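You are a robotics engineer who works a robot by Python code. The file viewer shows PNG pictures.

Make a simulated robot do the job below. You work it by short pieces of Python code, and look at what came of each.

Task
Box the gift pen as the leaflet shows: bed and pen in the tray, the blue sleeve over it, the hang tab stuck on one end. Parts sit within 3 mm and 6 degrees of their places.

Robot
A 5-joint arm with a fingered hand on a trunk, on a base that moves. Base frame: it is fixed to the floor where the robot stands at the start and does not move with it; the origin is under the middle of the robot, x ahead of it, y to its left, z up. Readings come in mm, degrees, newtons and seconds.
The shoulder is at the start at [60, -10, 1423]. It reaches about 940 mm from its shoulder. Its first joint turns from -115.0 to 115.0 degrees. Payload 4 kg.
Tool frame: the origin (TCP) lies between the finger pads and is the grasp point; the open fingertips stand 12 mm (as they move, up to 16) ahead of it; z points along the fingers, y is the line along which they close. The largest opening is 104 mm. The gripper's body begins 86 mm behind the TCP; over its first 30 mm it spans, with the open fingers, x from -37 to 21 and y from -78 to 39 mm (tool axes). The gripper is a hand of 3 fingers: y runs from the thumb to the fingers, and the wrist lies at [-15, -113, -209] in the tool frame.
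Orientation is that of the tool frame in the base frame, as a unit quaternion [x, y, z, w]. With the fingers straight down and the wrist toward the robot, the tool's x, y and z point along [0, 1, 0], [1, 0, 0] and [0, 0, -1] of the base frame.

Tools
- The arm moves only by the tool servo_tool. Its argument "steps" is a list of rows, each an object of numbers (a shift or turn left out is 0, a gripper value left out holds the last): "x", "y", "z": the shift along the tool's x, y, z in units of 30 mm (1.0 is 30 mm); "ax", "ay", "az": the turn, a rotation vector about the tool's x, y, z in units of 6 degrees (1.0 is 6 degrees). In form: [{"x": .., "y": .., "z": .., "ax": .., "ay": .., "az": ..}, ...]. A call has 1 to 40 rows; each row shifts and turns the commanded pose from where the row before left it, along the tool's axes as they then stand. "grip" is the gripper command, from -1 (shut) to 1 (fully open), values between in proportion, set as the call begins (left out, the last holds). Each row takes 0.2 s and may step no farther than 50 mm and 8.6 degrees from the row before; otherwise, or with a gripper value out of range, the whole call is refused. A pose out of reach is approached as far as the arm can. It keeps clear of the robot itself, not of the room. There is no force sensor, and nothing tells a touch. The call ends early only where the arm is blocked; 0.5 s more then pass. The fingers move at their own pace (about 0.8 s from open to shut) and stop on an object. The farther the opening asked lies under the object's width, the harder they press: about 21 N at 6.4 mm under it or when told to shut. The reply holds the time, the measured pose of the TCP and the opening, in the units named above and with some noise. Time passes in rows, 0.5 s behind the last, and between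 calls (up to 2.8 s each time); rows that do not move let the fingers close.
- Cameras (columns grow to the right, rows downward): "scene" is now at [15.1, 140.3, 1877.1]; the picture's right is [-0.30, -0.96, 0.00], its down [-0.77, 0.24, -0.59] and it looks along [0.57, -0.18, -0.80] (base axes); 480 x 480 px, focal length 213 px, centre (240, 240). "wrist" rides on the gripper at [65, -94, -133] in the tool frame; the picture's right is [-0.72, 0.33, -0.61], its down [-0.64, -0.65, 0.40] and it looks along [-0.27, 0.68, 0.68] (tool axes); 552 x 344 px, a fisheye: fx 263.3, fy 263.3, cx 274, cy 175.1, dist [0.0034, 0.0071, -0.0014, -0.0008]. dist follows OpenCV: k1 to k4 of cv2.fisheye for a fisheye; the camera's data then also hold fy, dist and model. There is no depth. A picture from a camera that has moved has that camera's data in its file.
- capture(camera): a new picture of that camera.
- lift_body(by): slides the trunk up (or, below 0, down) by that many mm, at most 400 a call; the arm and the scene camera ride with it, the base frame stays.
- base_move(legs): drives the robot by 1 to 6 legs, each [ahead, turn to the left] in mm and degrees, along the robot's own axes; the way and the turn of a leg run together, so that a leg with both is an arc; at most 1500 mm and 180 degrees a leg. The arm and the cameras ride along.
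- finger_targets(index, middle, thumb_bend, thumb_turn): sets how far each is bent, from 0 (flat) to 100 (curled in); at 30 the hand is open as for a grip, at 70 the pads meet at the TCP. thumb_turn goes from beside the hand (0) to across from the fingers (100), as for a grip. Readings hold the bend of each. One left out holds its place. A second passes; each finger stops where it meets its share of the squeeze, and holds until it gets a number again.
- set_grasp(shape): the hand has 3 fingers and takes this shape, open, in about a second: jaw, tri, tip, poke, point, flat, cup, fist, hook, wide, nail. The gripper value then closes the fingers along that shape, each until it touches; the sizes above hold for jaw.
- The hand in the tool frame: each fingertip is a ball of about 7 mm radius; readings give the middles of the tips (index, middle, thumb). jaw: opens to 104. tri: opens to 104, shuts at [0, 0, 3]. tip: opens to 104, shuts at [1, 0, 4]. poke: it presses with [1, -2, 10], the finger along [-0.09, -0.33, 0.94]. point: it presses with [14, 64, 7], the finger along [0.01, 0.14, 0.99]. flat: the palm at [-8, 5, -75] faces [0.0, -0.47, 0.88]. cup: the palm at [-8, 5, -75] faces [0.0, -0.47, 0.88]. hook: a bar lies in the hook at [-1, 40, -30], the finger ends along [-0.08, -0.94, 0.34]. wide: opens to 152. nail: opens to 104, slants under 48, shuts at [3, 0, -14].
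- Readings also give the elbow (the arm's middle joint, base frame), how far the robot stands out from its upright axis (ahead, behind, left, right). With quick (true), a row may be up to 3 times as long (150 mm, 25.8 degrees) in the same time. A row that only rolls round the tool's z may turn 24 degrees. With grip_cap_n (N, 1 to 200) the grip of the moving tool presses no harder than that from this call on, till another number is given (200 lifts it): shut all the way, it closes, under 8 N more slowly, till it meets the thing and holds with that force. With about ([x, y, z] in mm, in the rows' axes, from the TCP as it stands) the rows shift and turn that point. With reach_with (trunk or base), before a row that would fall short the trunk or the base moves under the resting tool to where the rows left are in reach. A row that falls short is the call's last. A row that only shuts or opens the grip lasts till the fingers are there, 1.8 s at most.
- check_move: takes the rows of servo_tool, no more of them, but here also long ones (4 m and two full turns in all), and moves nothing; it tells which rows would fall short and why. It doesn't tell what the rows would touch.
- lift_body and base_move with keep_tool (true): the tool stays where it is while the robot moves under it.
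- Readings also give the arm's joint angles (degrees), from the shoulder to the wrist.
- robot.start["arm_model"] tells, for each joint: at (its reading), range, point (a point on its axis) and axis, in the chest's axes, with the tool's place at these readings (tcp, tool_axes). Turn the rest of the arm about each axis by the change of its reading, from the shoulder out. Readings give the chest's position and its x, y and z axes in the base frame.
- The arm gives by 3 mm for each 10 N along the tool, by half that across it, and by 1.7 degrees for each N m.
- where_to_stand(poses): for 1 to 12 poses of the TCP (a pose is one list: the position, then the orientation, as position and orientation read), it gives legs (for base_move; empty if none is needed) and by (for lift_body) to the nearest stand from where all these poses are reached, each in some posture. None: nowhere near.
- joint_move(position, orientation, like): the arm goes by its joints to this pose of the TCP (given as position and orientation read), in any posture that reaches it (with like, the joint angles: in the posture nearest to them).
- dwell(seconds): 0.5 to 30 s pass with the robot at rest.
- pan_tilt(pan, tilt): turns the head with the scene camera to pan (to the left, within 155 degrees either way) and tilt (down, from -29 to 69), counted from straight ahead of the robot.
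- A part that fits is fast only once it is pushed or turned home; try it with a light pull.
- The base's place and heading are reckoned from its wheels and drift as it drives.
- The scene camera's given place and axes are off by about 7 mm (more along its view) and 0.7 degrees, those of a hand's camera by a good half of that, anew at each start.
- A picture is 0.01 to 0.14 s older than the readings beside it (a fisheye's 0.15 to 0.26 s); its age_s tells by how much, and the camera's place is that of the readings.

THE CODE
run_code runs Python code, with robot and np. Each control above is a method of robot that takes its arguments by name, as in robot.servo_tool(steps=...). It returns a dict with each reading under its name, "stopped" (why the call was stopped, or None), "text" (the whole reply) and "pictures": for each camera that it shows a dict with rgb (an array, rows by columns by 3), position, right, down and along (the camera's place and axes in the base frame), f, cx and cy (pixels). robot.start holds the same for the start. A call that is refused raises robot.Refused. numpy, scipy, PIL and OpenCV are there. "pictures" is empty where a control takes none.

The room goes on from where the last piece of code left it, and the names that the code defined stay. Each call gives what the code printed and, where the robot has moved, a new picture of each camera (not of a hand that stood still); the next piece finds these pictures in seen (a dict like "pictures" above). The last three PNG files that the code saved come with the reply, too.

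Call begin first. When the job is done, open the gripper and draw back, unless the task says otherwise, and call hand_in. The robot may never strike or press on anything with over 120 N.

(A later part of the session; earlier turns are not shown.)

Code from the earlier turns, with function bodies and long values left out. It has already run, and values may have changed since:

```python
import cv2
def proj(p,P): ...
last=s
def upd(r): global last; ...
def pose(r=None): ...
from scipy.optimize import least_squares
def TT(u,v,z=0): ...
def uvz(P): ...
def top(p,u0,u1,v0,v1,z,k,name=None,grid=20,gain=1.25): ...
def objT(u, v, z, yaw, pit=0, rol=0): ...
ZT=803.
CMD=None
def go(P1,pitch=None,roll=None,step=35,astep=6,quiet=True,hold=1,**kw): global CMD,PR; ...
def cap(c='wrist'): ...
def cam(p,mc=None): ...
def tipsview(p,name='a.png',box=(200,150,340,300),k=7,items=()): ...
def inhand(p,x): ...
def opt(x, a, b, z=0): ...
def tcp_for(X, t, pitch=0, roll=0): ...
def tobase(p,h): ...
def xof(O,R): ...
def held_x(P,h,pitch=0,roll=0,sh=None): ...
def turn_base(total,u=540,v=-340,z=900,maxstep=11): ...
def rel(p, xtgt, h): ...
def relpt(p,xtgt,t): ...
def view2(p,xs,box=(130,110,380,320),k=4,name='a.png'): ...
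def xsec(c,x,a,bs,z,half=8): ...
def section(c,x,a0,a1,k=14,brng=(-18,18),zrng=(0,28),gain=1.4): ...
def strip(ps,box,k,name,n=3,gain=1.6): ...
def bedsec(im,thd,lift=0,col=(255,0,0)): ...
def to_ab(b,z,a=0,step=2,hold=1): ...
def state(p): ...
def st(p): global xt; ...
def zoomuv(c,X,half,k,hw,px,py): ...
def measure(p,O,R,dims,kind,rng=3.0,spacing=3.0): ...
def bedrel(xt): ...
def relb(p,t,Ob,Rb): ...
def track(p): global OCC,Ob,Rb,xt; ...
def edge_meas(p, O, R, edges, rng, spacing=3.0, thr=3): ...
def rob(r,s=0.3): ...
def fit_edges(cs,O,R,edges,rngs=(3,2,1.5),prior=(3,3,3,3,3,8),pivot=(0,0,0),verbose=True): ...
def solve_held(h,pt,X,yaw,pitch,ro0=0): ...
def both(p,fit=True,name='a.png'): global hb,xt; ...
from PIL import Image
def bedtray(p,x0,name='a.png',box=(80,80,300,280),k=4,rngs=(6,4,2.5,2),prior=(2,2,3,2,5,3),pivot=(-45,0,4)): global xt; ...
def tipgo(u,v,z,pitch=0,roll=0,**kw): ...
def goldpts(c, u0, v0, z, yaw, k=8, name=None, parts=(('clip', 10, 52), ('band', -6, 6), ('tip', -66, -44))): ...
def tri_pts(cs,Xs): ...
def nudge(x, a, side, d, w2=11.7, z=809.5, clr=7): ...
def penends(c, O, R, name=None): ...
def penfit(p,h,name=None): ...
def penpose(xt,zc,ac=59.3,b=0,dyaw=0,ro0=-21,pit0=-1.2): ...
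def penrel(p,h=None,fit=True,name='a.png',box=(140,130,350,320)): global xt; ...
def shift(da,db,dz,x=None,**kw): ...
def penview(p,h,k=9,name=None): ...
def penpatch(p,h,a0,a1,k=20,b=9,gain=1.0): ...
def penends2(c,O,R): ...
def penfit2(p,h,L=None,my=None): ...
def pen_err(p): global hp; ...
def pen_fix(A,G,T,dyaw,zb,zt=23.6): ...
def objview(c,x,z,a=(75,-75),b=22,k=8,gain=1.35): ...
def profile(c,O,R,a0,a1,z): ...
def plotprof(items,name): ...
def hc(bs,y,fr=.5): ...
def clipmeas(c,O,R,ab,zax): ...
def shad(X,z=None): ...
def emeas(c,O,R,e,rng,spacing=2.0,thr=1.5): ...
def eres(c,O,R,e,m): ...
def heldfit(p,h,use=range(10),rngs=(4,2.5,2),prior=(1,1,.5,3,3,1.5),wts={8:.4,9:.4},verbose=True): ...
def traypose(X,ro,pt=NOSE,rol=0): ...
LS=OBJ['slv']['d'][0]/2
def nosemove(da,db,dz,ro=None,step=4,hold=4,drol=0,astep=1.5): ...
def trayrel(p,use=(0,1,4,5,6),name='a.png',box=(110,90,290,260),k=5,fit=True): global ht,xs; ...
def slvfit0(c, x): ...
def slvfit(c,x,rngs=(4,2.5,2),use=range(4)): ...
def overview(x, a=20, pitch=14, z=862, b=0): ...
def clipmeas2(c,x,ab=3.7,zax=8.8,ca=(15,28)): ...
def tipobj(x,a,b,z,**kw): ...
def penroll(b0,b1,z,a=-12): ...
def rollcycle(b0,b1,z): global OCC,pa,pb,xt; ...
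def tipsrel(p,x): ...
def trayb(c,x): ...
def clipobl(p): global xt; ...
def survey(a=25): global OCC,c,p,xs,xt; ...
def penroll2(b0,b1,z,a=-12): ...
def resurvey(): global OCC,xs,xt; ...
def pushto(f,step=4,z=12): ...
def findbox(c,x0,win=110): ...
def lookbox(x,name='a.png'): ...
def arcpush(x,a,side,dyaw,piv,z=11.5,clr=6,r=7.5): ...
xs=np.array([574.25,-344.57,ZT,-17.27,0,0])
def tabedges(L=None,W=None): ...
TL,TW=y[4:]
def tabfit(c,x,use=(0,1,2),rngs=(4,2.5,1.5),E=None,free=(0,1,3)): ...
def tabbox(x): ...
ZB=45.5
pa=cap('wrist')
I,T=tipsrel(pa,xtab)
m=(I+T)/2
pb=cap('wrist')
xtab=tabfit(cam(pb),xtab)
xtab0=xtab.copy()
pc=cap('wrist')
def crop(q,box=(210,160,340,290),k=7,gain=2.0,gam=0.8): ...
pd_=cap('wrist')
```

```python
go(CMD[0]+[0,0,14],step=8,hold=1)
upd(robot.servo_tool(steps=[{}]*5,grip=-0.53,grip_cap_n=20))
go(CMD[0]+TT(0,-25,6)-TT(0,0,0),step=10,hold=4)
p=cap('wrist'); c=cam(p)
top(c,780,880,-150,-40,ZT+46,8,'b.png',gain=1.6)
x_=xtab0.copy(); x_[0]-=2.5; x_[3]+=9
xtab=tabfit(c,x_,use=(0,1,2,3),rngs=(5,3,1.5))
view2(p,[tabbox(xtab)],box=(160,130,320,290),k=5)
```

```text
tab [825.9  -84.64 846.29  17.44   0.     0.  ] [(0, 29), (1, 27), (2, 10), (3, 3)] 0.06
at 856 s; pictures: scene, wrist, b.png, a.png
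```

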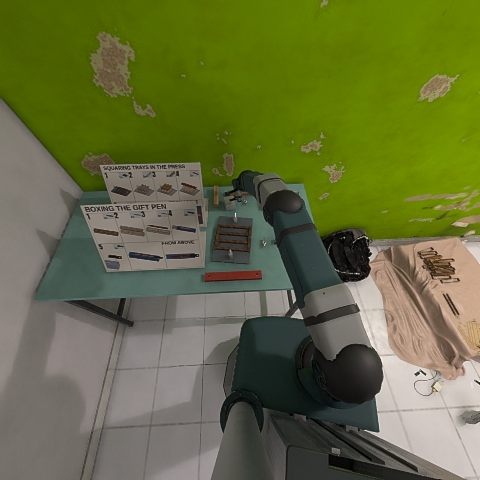

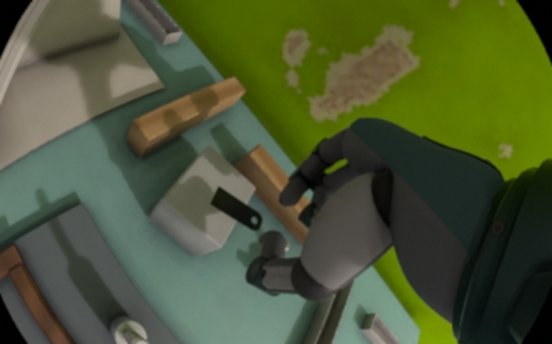

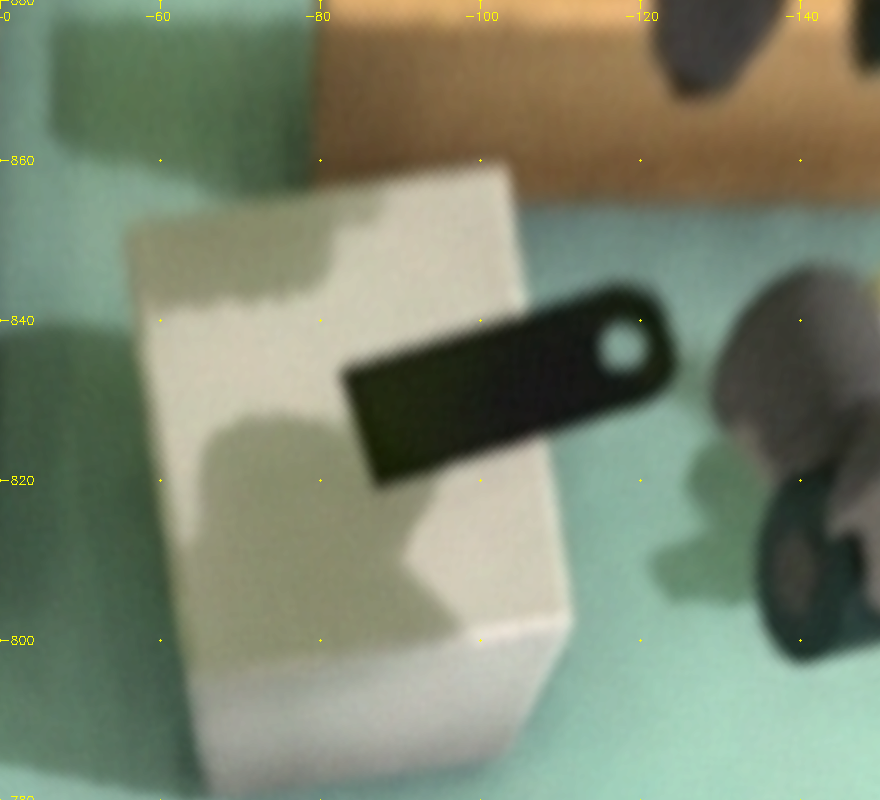

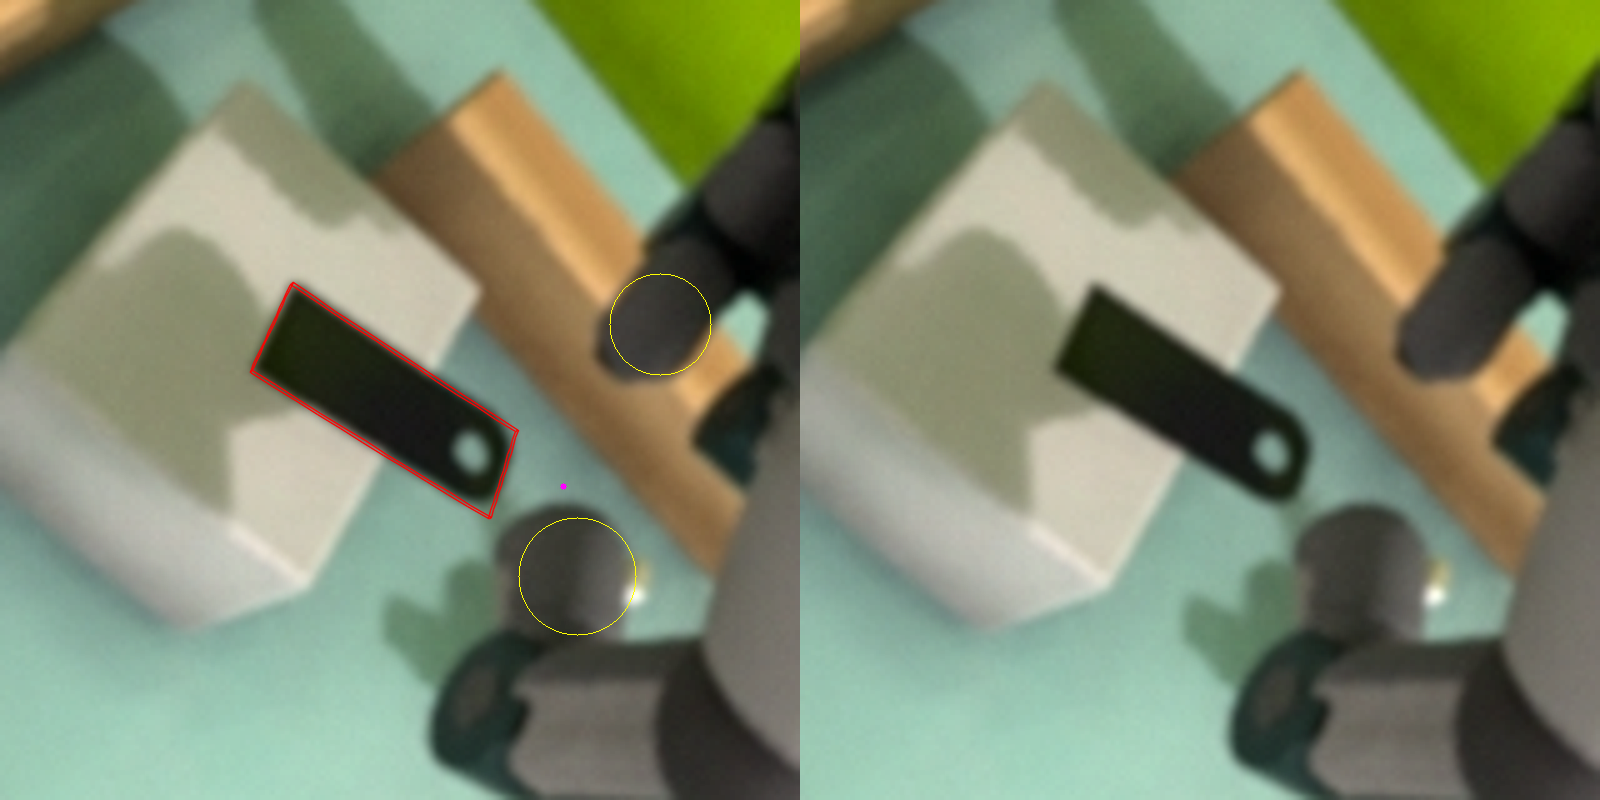

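```python
go(CMD[0]+[0,0,25],step=12)
upd(robot.set_grasp(shape='tip'))
upd(robot.servo_tool(steps=[{}]*7,grip=-0.56,grip_cap_n=20)); print(last['fingertips'],last['finger_gap'])
tq=np.array([0.8,-1.0,3.7])
go(tcp_for(opt(xtab,-36,0,16),tq,-2,0),pitch=-2,step=12,hold=4)
p=cap('wrist'); xtab=tabfit(cam(p),xtab); I,T=tipsrel(p,xtab); print(I,T); m=(I+T)/2
shift(-36.5-m[0],-m[1],46.3-m[2],x=xtab,step=4,hold=4)
pa=cap('wrist'); xtab=tabfit(cam(pa),xtab); print(tipsrel(pa,xtab),uvz(pose()[0]-CMD[0]))
Image.fromarray(np.hstack([tipsview(pa,None,(200,155,330,285),7,items=[tabbox(xtab)]),crop(pa,(200,155,330,285))])).save('a.png')
```

```text
[[0.2, 18.6, 3.9], [-8.7, -4.6, -46.7], [-0.1, -20.1, 3.1]] 21.6
tab [825.75 -84.87 846.29  17.45   0.     0.  ] [(0, 29), (1, 27), (2, 10)] 0.07
[-37.69  19.75  61.53] [-33.12 -18.69  60.97]
tab [825.94 -85.34 846.29  17.21   0.     0.  ] [(0, 30), (1, 29), (2, 10)] 0.07
[array([-38.29,  19.05,  47.21]), array([-33.83, -19.39,  46.62])] [-0.22  0.45 -0.68]
at 864 s; pictures: scene, wrist, a.png
```

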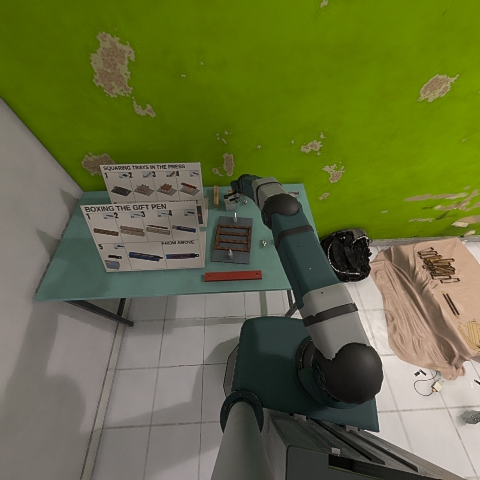

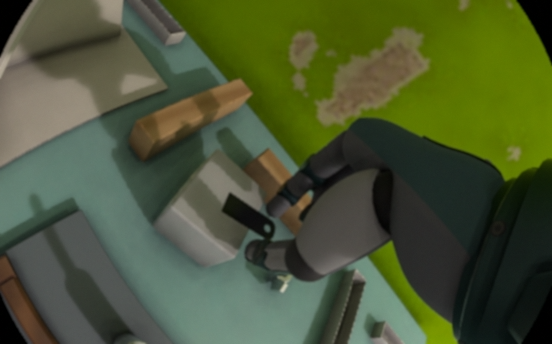

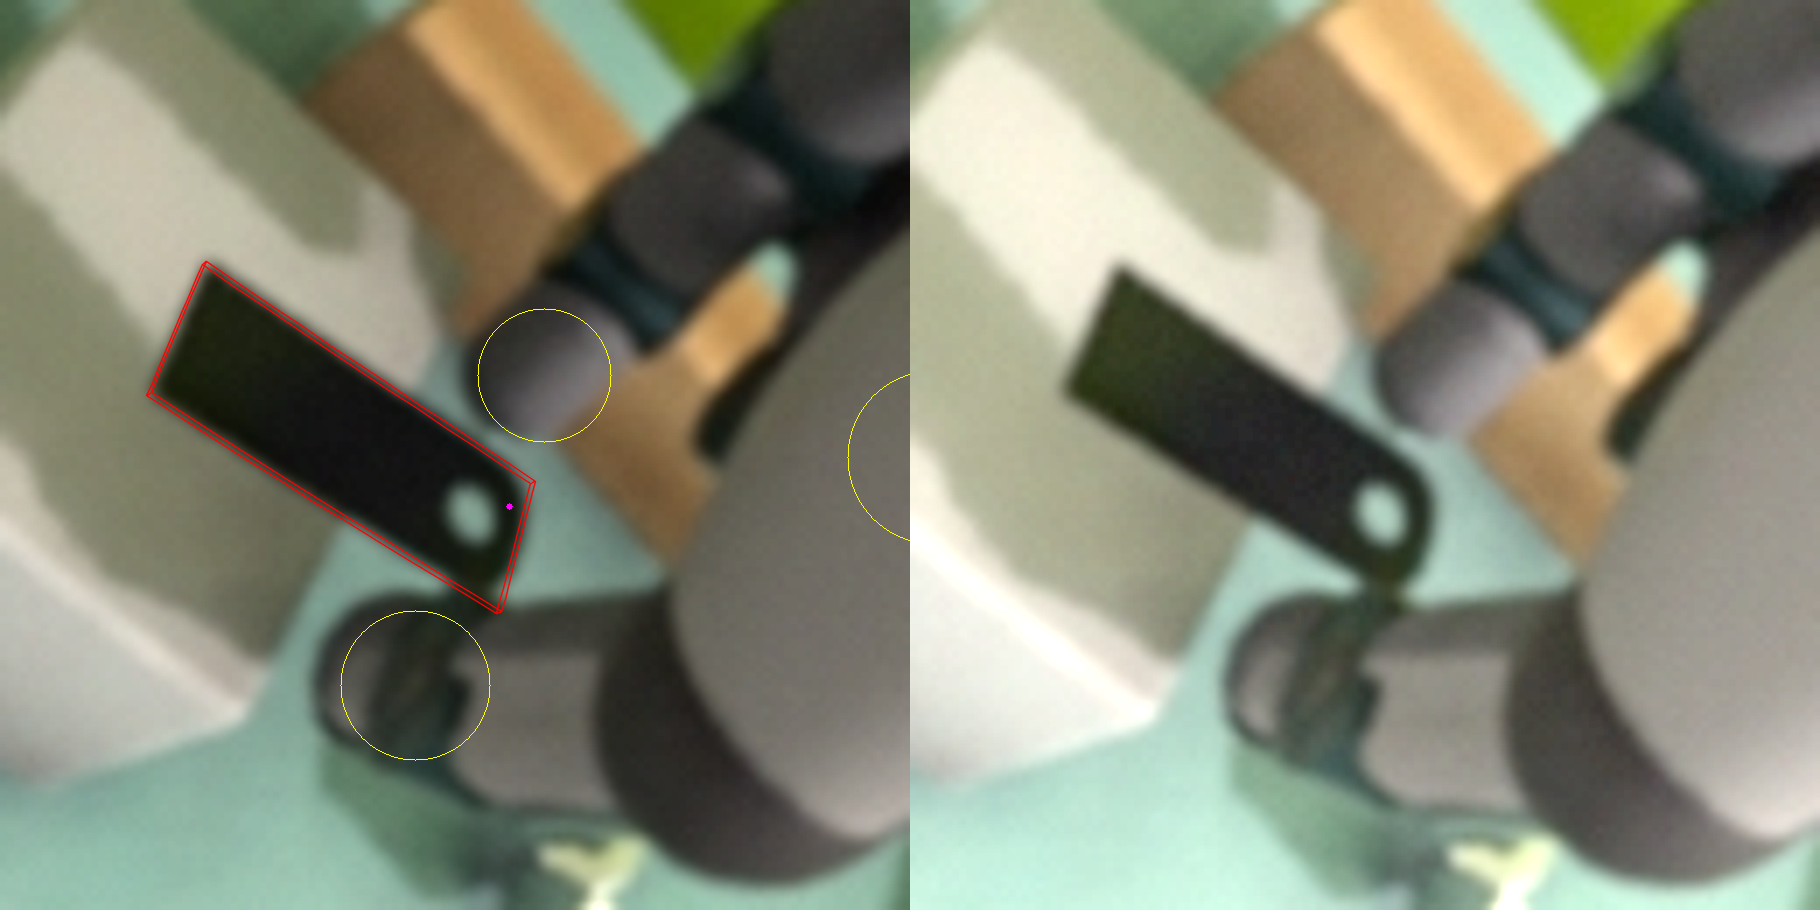

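```python
shift(2.2,0.2,-1.3,x=xtab,step=1.5,hold=4)
pa=cap('wrist'); xtab=tabfit(cam(pa),xtab); print(tipsrel(pa,xtab),uvz(pose()[0]-CMD[0]))
upd(robot.servo_tool(steps=[{}]*6,grip=-1,grip_cap_n=2))
pb=cap('wrist'); print(last['fingertips'],last['finger_gap'],tipsrel(pb,xtab))
Image.fromarray(np.hstack([crop(q,(200,155,330,285)) for q in (pa,pb)])).save('a.png')
```

```text
tab [826.13 -85.02 846.29  17.09   0.     0.  ] [(0, 30), (1, 29), (2, 10)] 0.11
[array([-35.84,  19.1 ,  45.91]), array([-31.52, -19.36,  45.3 ])] [-0.4   1.2  -1.78]
[[0.9, 10.1, 2.8], [-9.1, -4.0, -51.6], [0.5, -14.4, 2.5]] 13.8 [array([-34.14,  10.73,  46.7 ]), array([-31.62, -13.64,  46.11])]
at 867 s; pictures: scene, wrist, a.png
```

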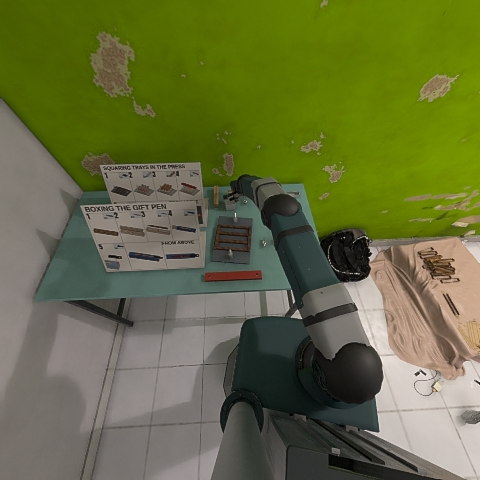

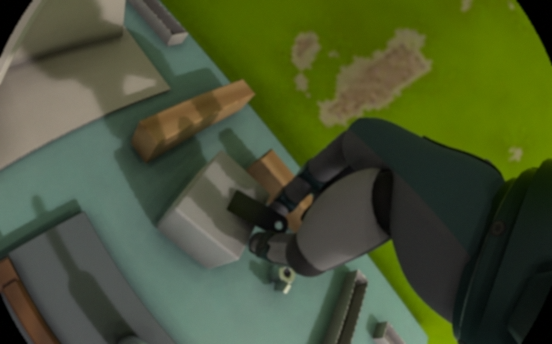

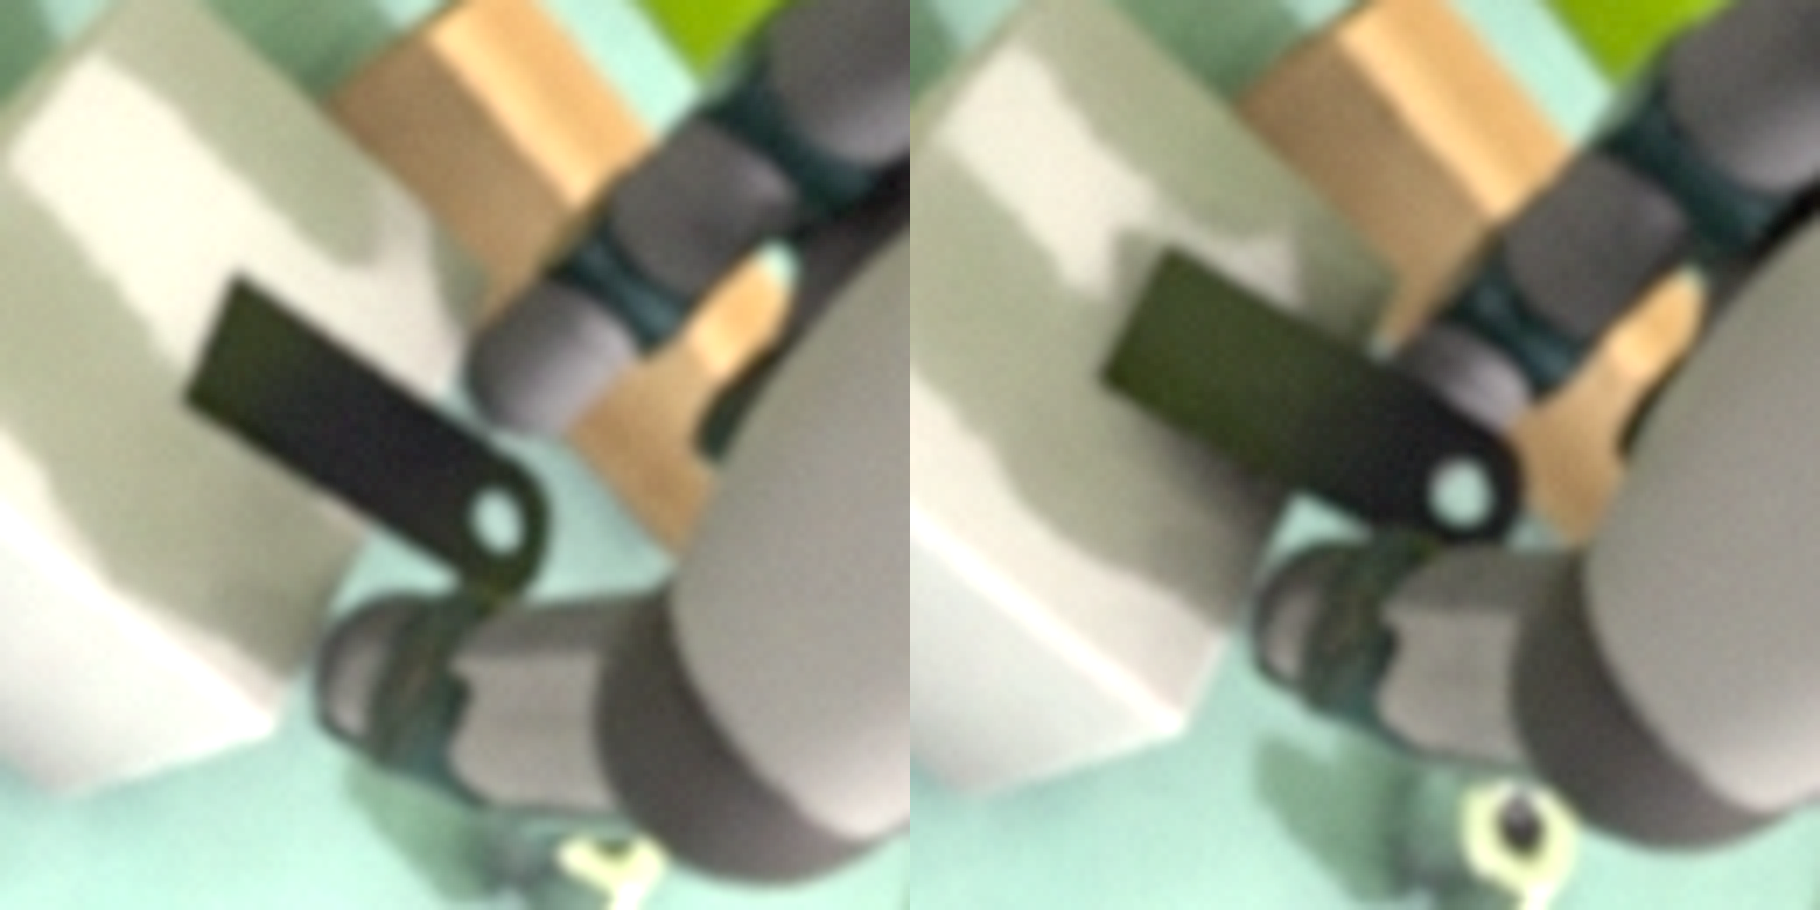

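```python
q=seen['wrist'] if 'wrist' in seen else None
pc=cap('wrist'); print(last['t'],last['fingertips'],last['finger_gap'])
def drawtab(p,x,box=(215,175,305,250),k=12,hole=(-34.6,2.9)):
    c=cam(p); im=np.ascontiguousarray(crop(p,box,k)); O,R=objT(*x); r=6
    pts=[(0,TW/2),(0,-TW/2)]+[(-TL+r-r*np.sin(t),-TW/2+r-r*np.cos(t)) for t in np.linspace(0,np.pi/2,6)]+[(-TL+r-r*np.cos(t),TW/2-r+r*np.sin(t)) for t in np.linspace(0,np.pi/2,6)]
    hp_=[(hole[0]+hole[1]*np.cos(t),hole[1]*np.sin(t)) for t in np.linspace(0,2*np.pi,20)]
    for L in (pts,hp_):
        xy=proj(c,O+np.c_[np.array(L),np.zeros(len(L))]@R.T); cv2.polylines(im,[((xy-[box[0],box[1]]+.5)*k).astype(np.int32)],True,(255,0,0),1,cv2.LINE_AA)
    return im
# hand-picked points in the 7x crop (origin 200,155) of the closed picture
def px7(x,y): return np.array([(x-910)/7+200-.5,y/7+155-.5])
obs=[((0,-TW/2,0),px7(1168,243)),((0,TW/2,0),px7(1098,378)),((-34.6,0,0),px7(1461,494))]
c=cam(pb)
lines=[((-18,-TW/2,0),px7(1330,330)),((-18,TW/2,0),px7(1250,468)),((-TL,0,0),px7(1523,510))]
def f(y):
    O,R=objT(*y); r=[proj(c,O+R@np.array(a))-b for a,b in obs]
    out=list(np.concatenate(r))
    for a,b in lines[:2]:
        A=proj(c,O+R@np.array(a)); B=proj(c,O+R@(np.array(a)+[3,0,0])); n=np.array([(B-A)[1],-(B-A)[0]]); out.append((b-A)@n/np.linalg.norm(n))
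    return out
for y0 in ([825,-85,848,20,10,20],[825,-85,848,20,10,-20],[825,-85,850,20,0,0]):
    o=least_squares(f,y0); print(o.x,np.round(o.fun,2))
    O,R=objT(*o.x); print('  at pinch: far',uvz(O+R@[-33,-7.5,0]),'near',uvz(O+R@[-33,7.5,0]),' inner: far',uvz(O+R@[0,-7.5,0]),'near',uvz(O+R@[0,7.5,0]))
    if y0[5]==20: xh=o.x
Image.fromarray(np.hstack([drawtab(pa,xtab,k=10),drawtab(pc,xh,k=10)])).save('a.png')
```

```text
866.8 [[0.9, 10.1, 2.8], [-9.1, -4.0, -51.6], [0.5, -14.4, 2.5]] 13.8
[827.4  -84.19 848.86  13.28  12.23 -11.56] [ 0.25 -0.28 -0.22  0.24  0.06 -0.1  -0.44  0.26]
  at pinch: far [ 841.89 -113.58  857.32] near [ 827.73 -117.58  854.38]  inner: far [834.48 -82.19 850.33] near [820.32 -86.19 847.39]
[827.4  -84.19 848.86  13.28  12.23 -11.56] [ 0.25 -0.28 -0.22  0.24  0.06 -0.1  -0.44  0.26]
  at pinch: far [ 841.89 -113.58  857.32] near [ 827.73 -117.58  854.38]  inner: far [834.48 -82.19 850.33] near [820.32 -86.19 847.39]
[827.4  -84.19 848.86  13.28  12.23 -11.56] [ 0.25 -0.28 -0.22  0.24  0.06 -0.1  -0.44  0.26]
  at pinch: far [ 841.89 -113.58  857.32] near [ 827.73 -117.58  854.38]  inner: far [834.48 -82.19 850.33] near [820.32 -86.19 847.39]
at 867 s; pictures: a.png
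```

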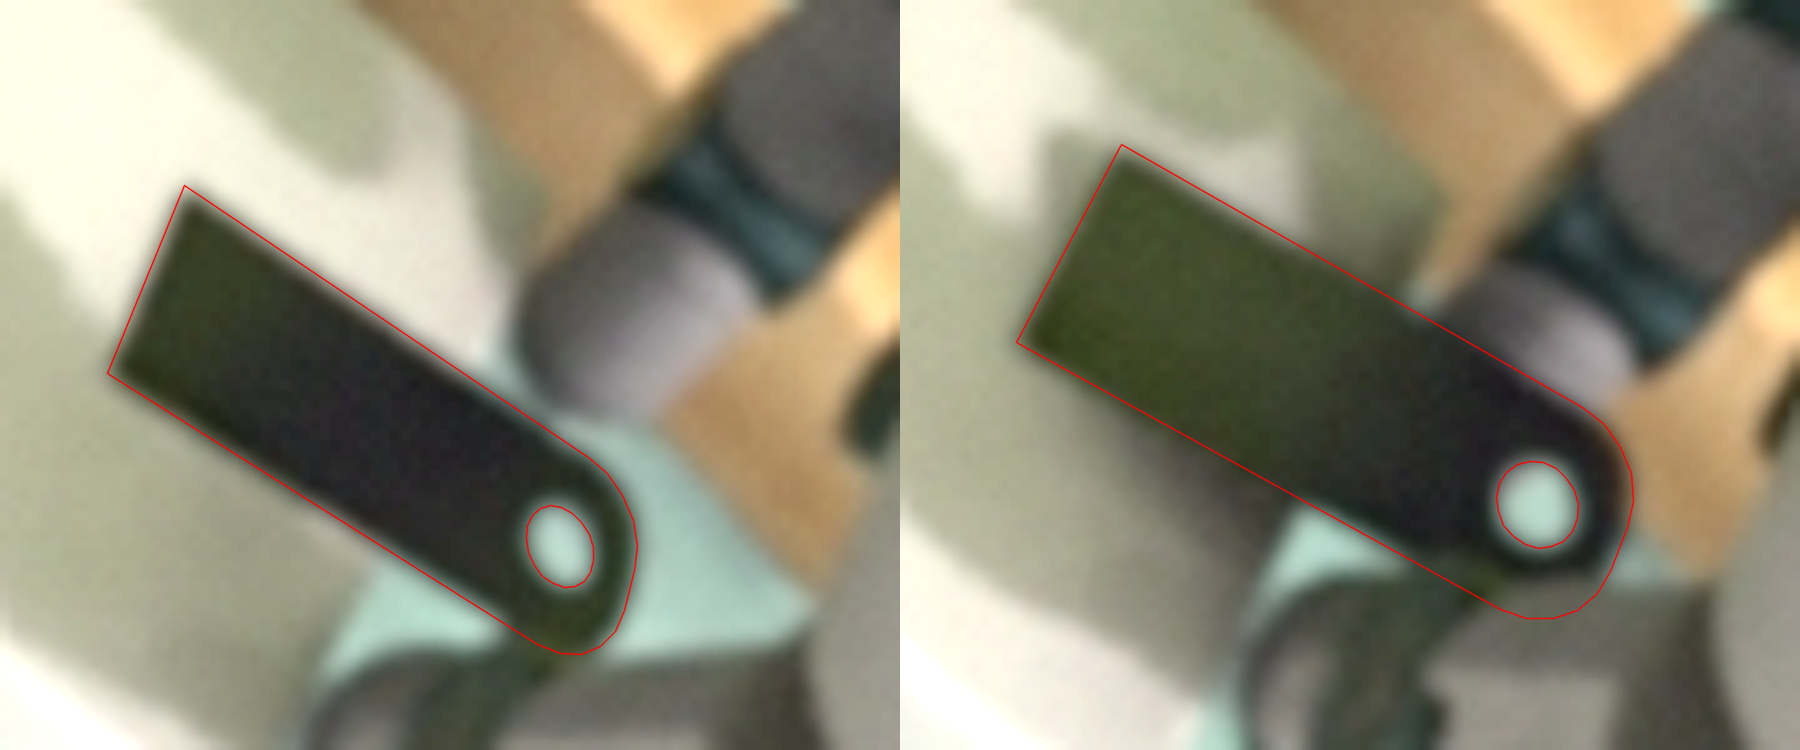

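```python
upd(robot.servo_tool(steps=[{}]*4))
p1=cap('wrist'); print(last['t'],last['fingertips'],last['finger_gap'])
go(CMD[0]+[0,0,3],step=1.5,hold=4)
p2=cap('wrist'); print(last['t'],last['fingertips'],last['finger_gap'])
htab=inhand(pb,xh)
Image.fromarray(np.hstack([drawtab(q,xof(*tobase(q,htab)),k=10) for q in (p1,p2)])).save('a.png')
```

```text
867.7 [[0.9, 10.1, 2.8], [-9.1, -4.0, -51.6], [0.5, -14.4, 2.5]] 13.8
869.4 [[2.1, 2.6, 3.8], [-9.3, -4.5, -50.0], [0.2, -5.7, 2.8]] 0.0
at 869 s; pictures: scene, wrist, a.png
```

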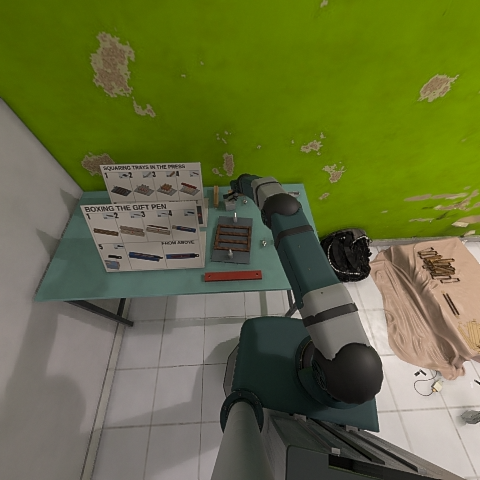

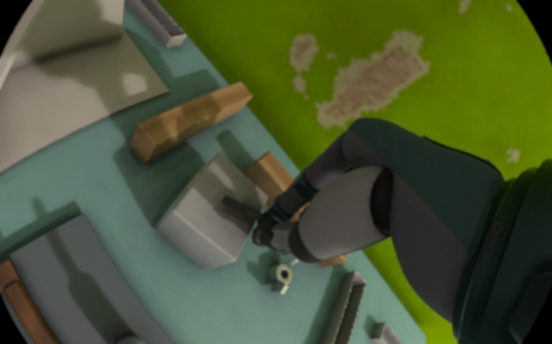

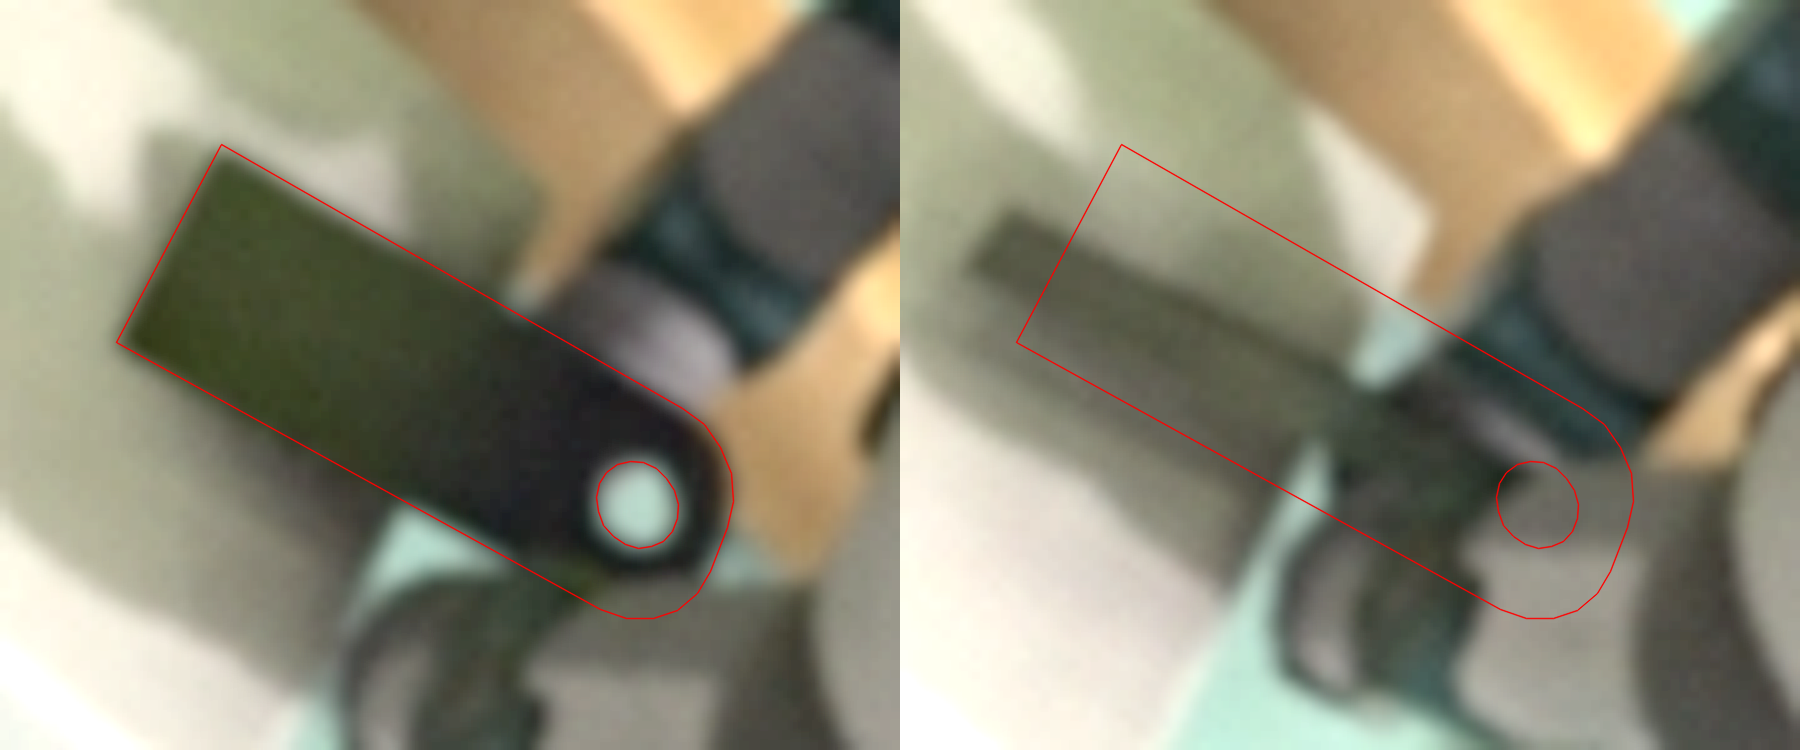

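```python
qs=[cap('wrist') for i in range(4)]; print(last['t'],last['fingertips'],last['bend'])
avg=dict(qs[-1]); avg['rgb']=np.mean([q['rgb'] for q in qs],0).astype(np.uint8)
Image.fromarray(np.hstack([crop(p2,(195,165,305,265),8,gain=2.2,gam=.9),crop(avg,(195,165,305,265),8,gain=3.2,gam=.9)])).save('a.png')
s=cap('scene'); xy=proj(s,pose()[0]); print(xy)
Image.fromarray(crop(s,(int(xy[0])-25,int(xy[1])-22,int(xy[0])+25,int(xy[1])+22),16,gain=1.4)).save('b.png')
```

```text
869.4 [[2.1, 2.6, 3.8], [-9.3, -4.5, -50.0], [0.2, -5.7, 2.8]] [69.0, 95.0, 70.0, 100.0]
[234.31 198.07]
at 869 s; pictures: a.png, b.png
```

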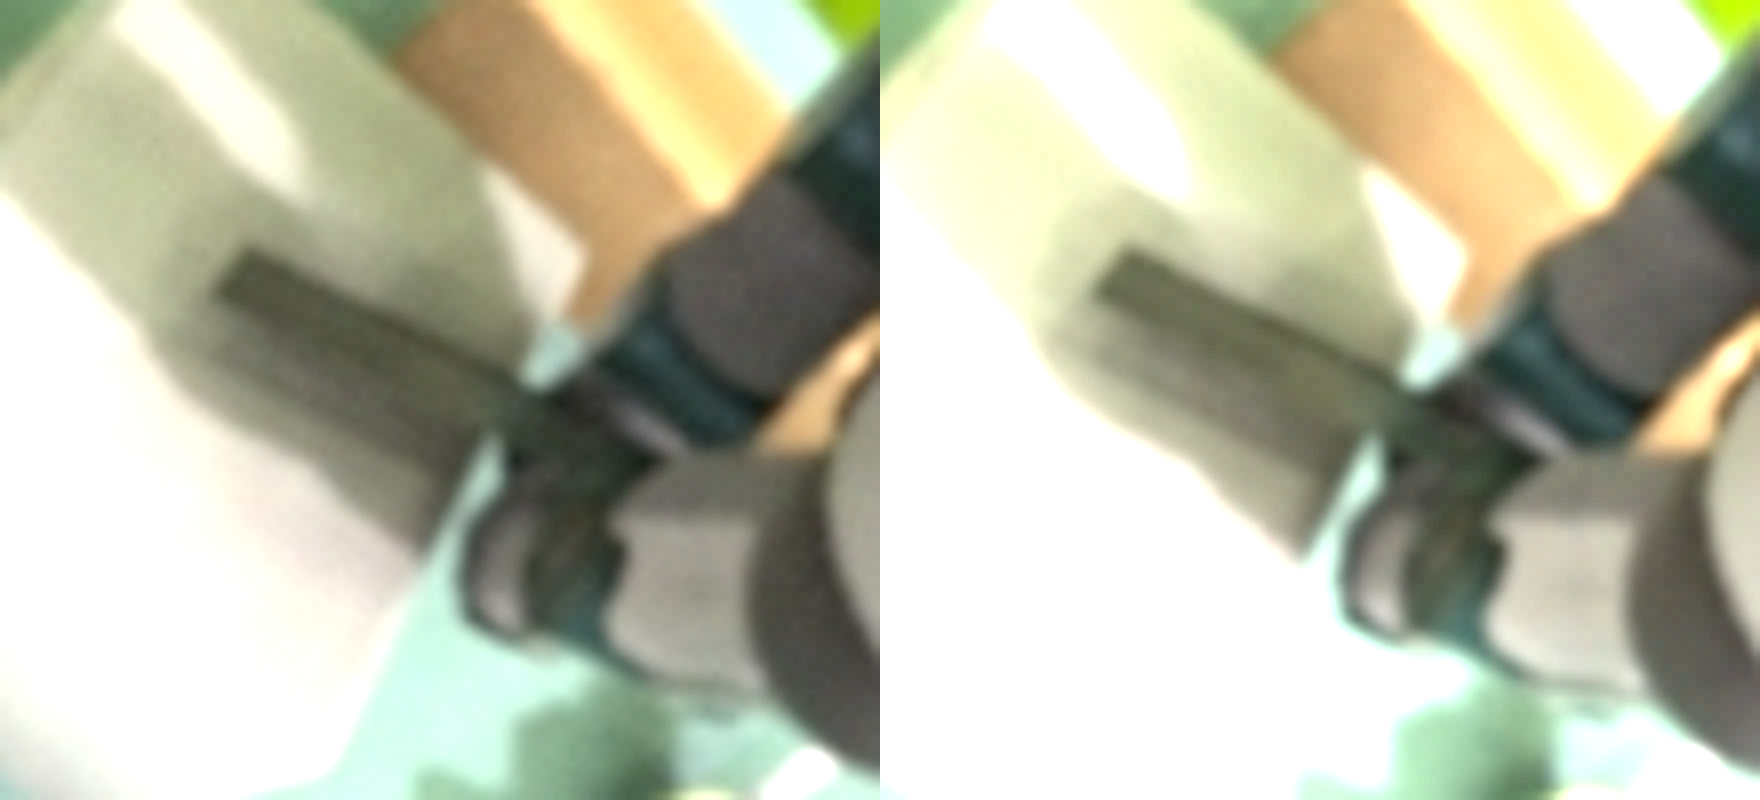

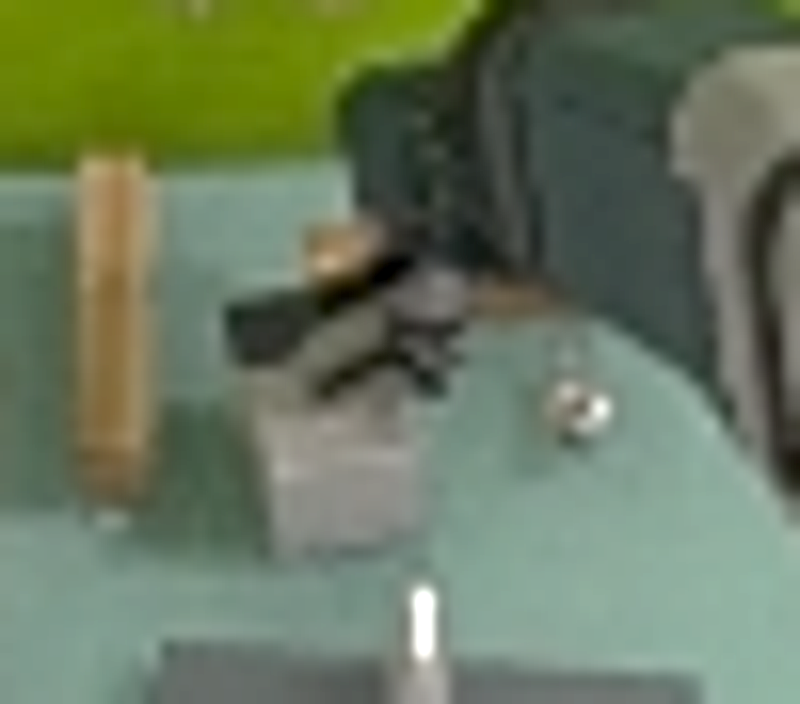

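```python
go(CMD[0]+[0,0,5],step=2,hold=4); p3=cap('wrist')
go(CMD[0]+[0,0,10],step=3,hold=10); p4=cap('wrist'); print(last['t'],last['fingertips'])
Image.fromarray(np.hstack([crop(q,(180,150,305,265),7,gain=2.2,gam=.9) for q in (p3,p4)])).save('a.png')
```

```text
873.8 [[2.1, 2.6, 3.8], [-9.1, -3.5, -51.2], [0.2, -5.7, 2.8]]
at 874 s; pictures: scene, wrist, a.png
```

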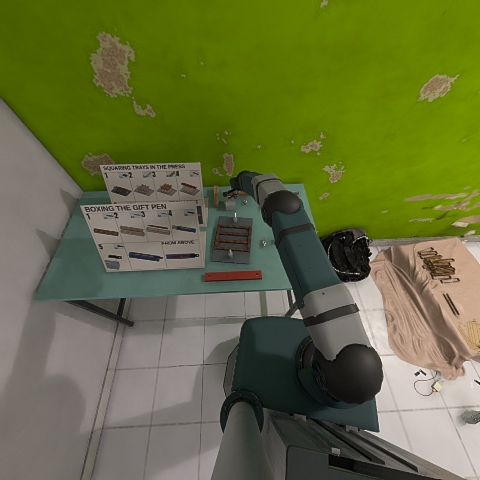

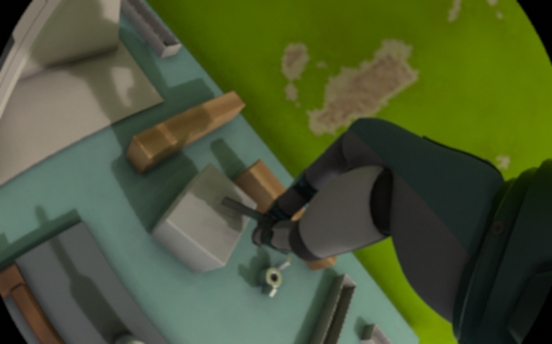

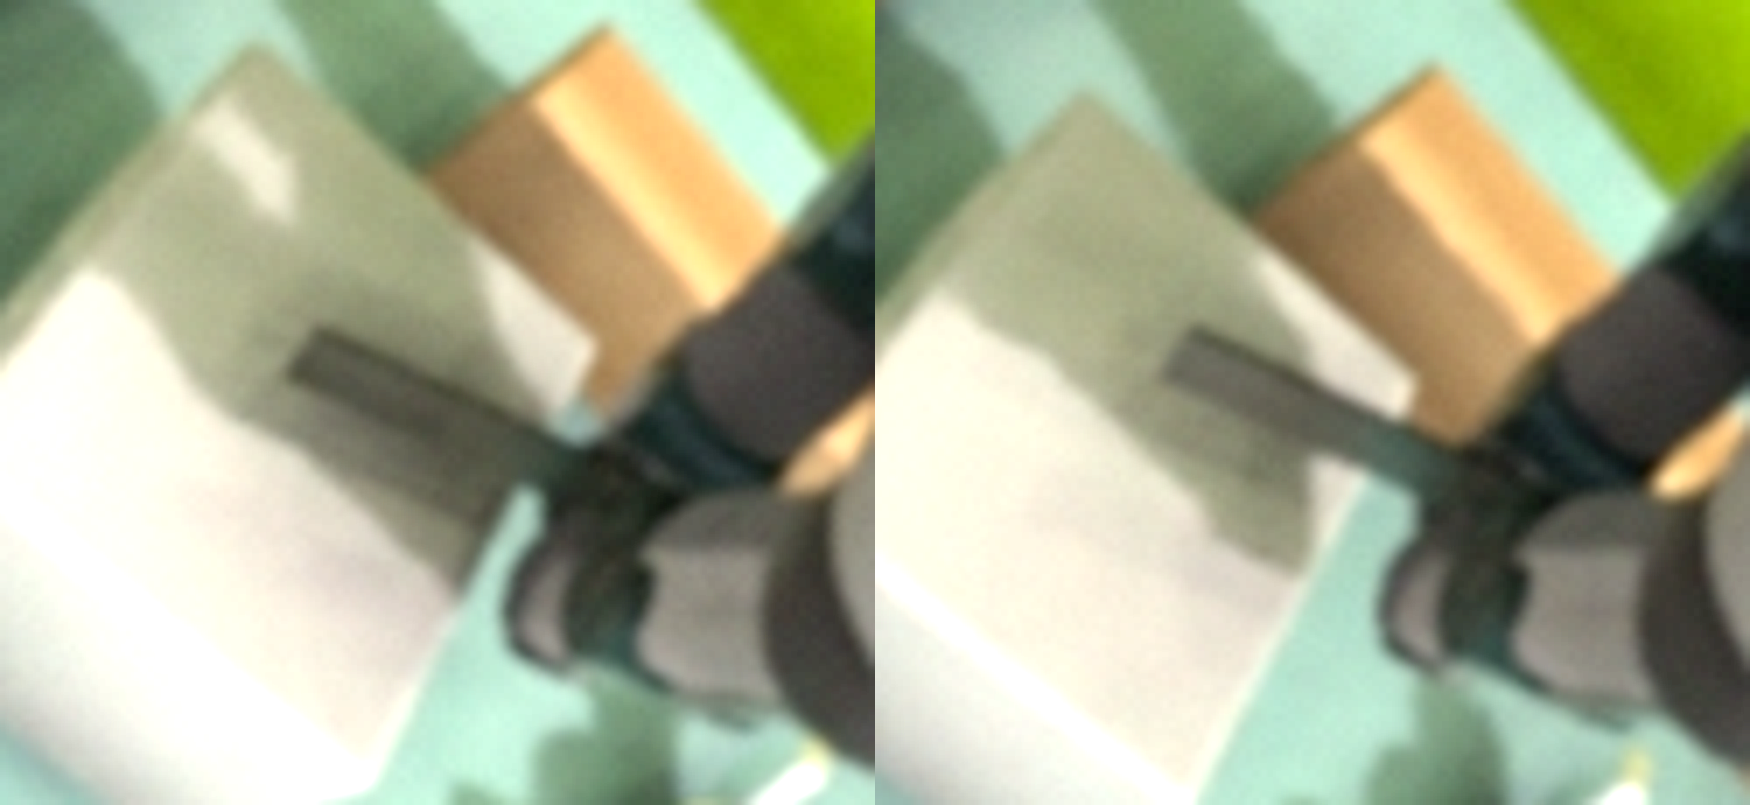

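```python
PIN=np.array([1.2,-1.8,3.4])
go(CMD[0]+[0,0,35],step=10,hold=0)
go(TT(600,-400,900),step=18,hold=1)
X=opt(xs,-LS-25,0,62); print(uvz(X))
go(tcp_for(X,PIN,58,0),pitch=58,step=10,astep=4,hold=3)
p5=cap('wrist')
X=opt(xs,-LS-42,0,34)
go(tcp_for(X,PIN,58,0),step=6,hold=4)
p6=cap('wrist'); print(last['t'],last['fingertips'],last['joint angles'])
Image.fromarray(np.hstack([crop(q,(170,140,305,265),7,gain=1.6,gam=.9) for q in (p5,p6)])).save('a.png')
top(cam(p6),510,620,-490,-350,ZT,8,'b.png');
```

```text
[ 546.83 -432.77  861.84]
885.8 [[1.0, 1.8, 4.0], [-9.1, -3.5, -51.2], [0.2, -5.7, 2.8]] [8.1, 73.5, 0.0, 61.6, 0.0, 65.9, -0.4]
at 886 s; pictures: scene, wrist, a.png, b.png
```

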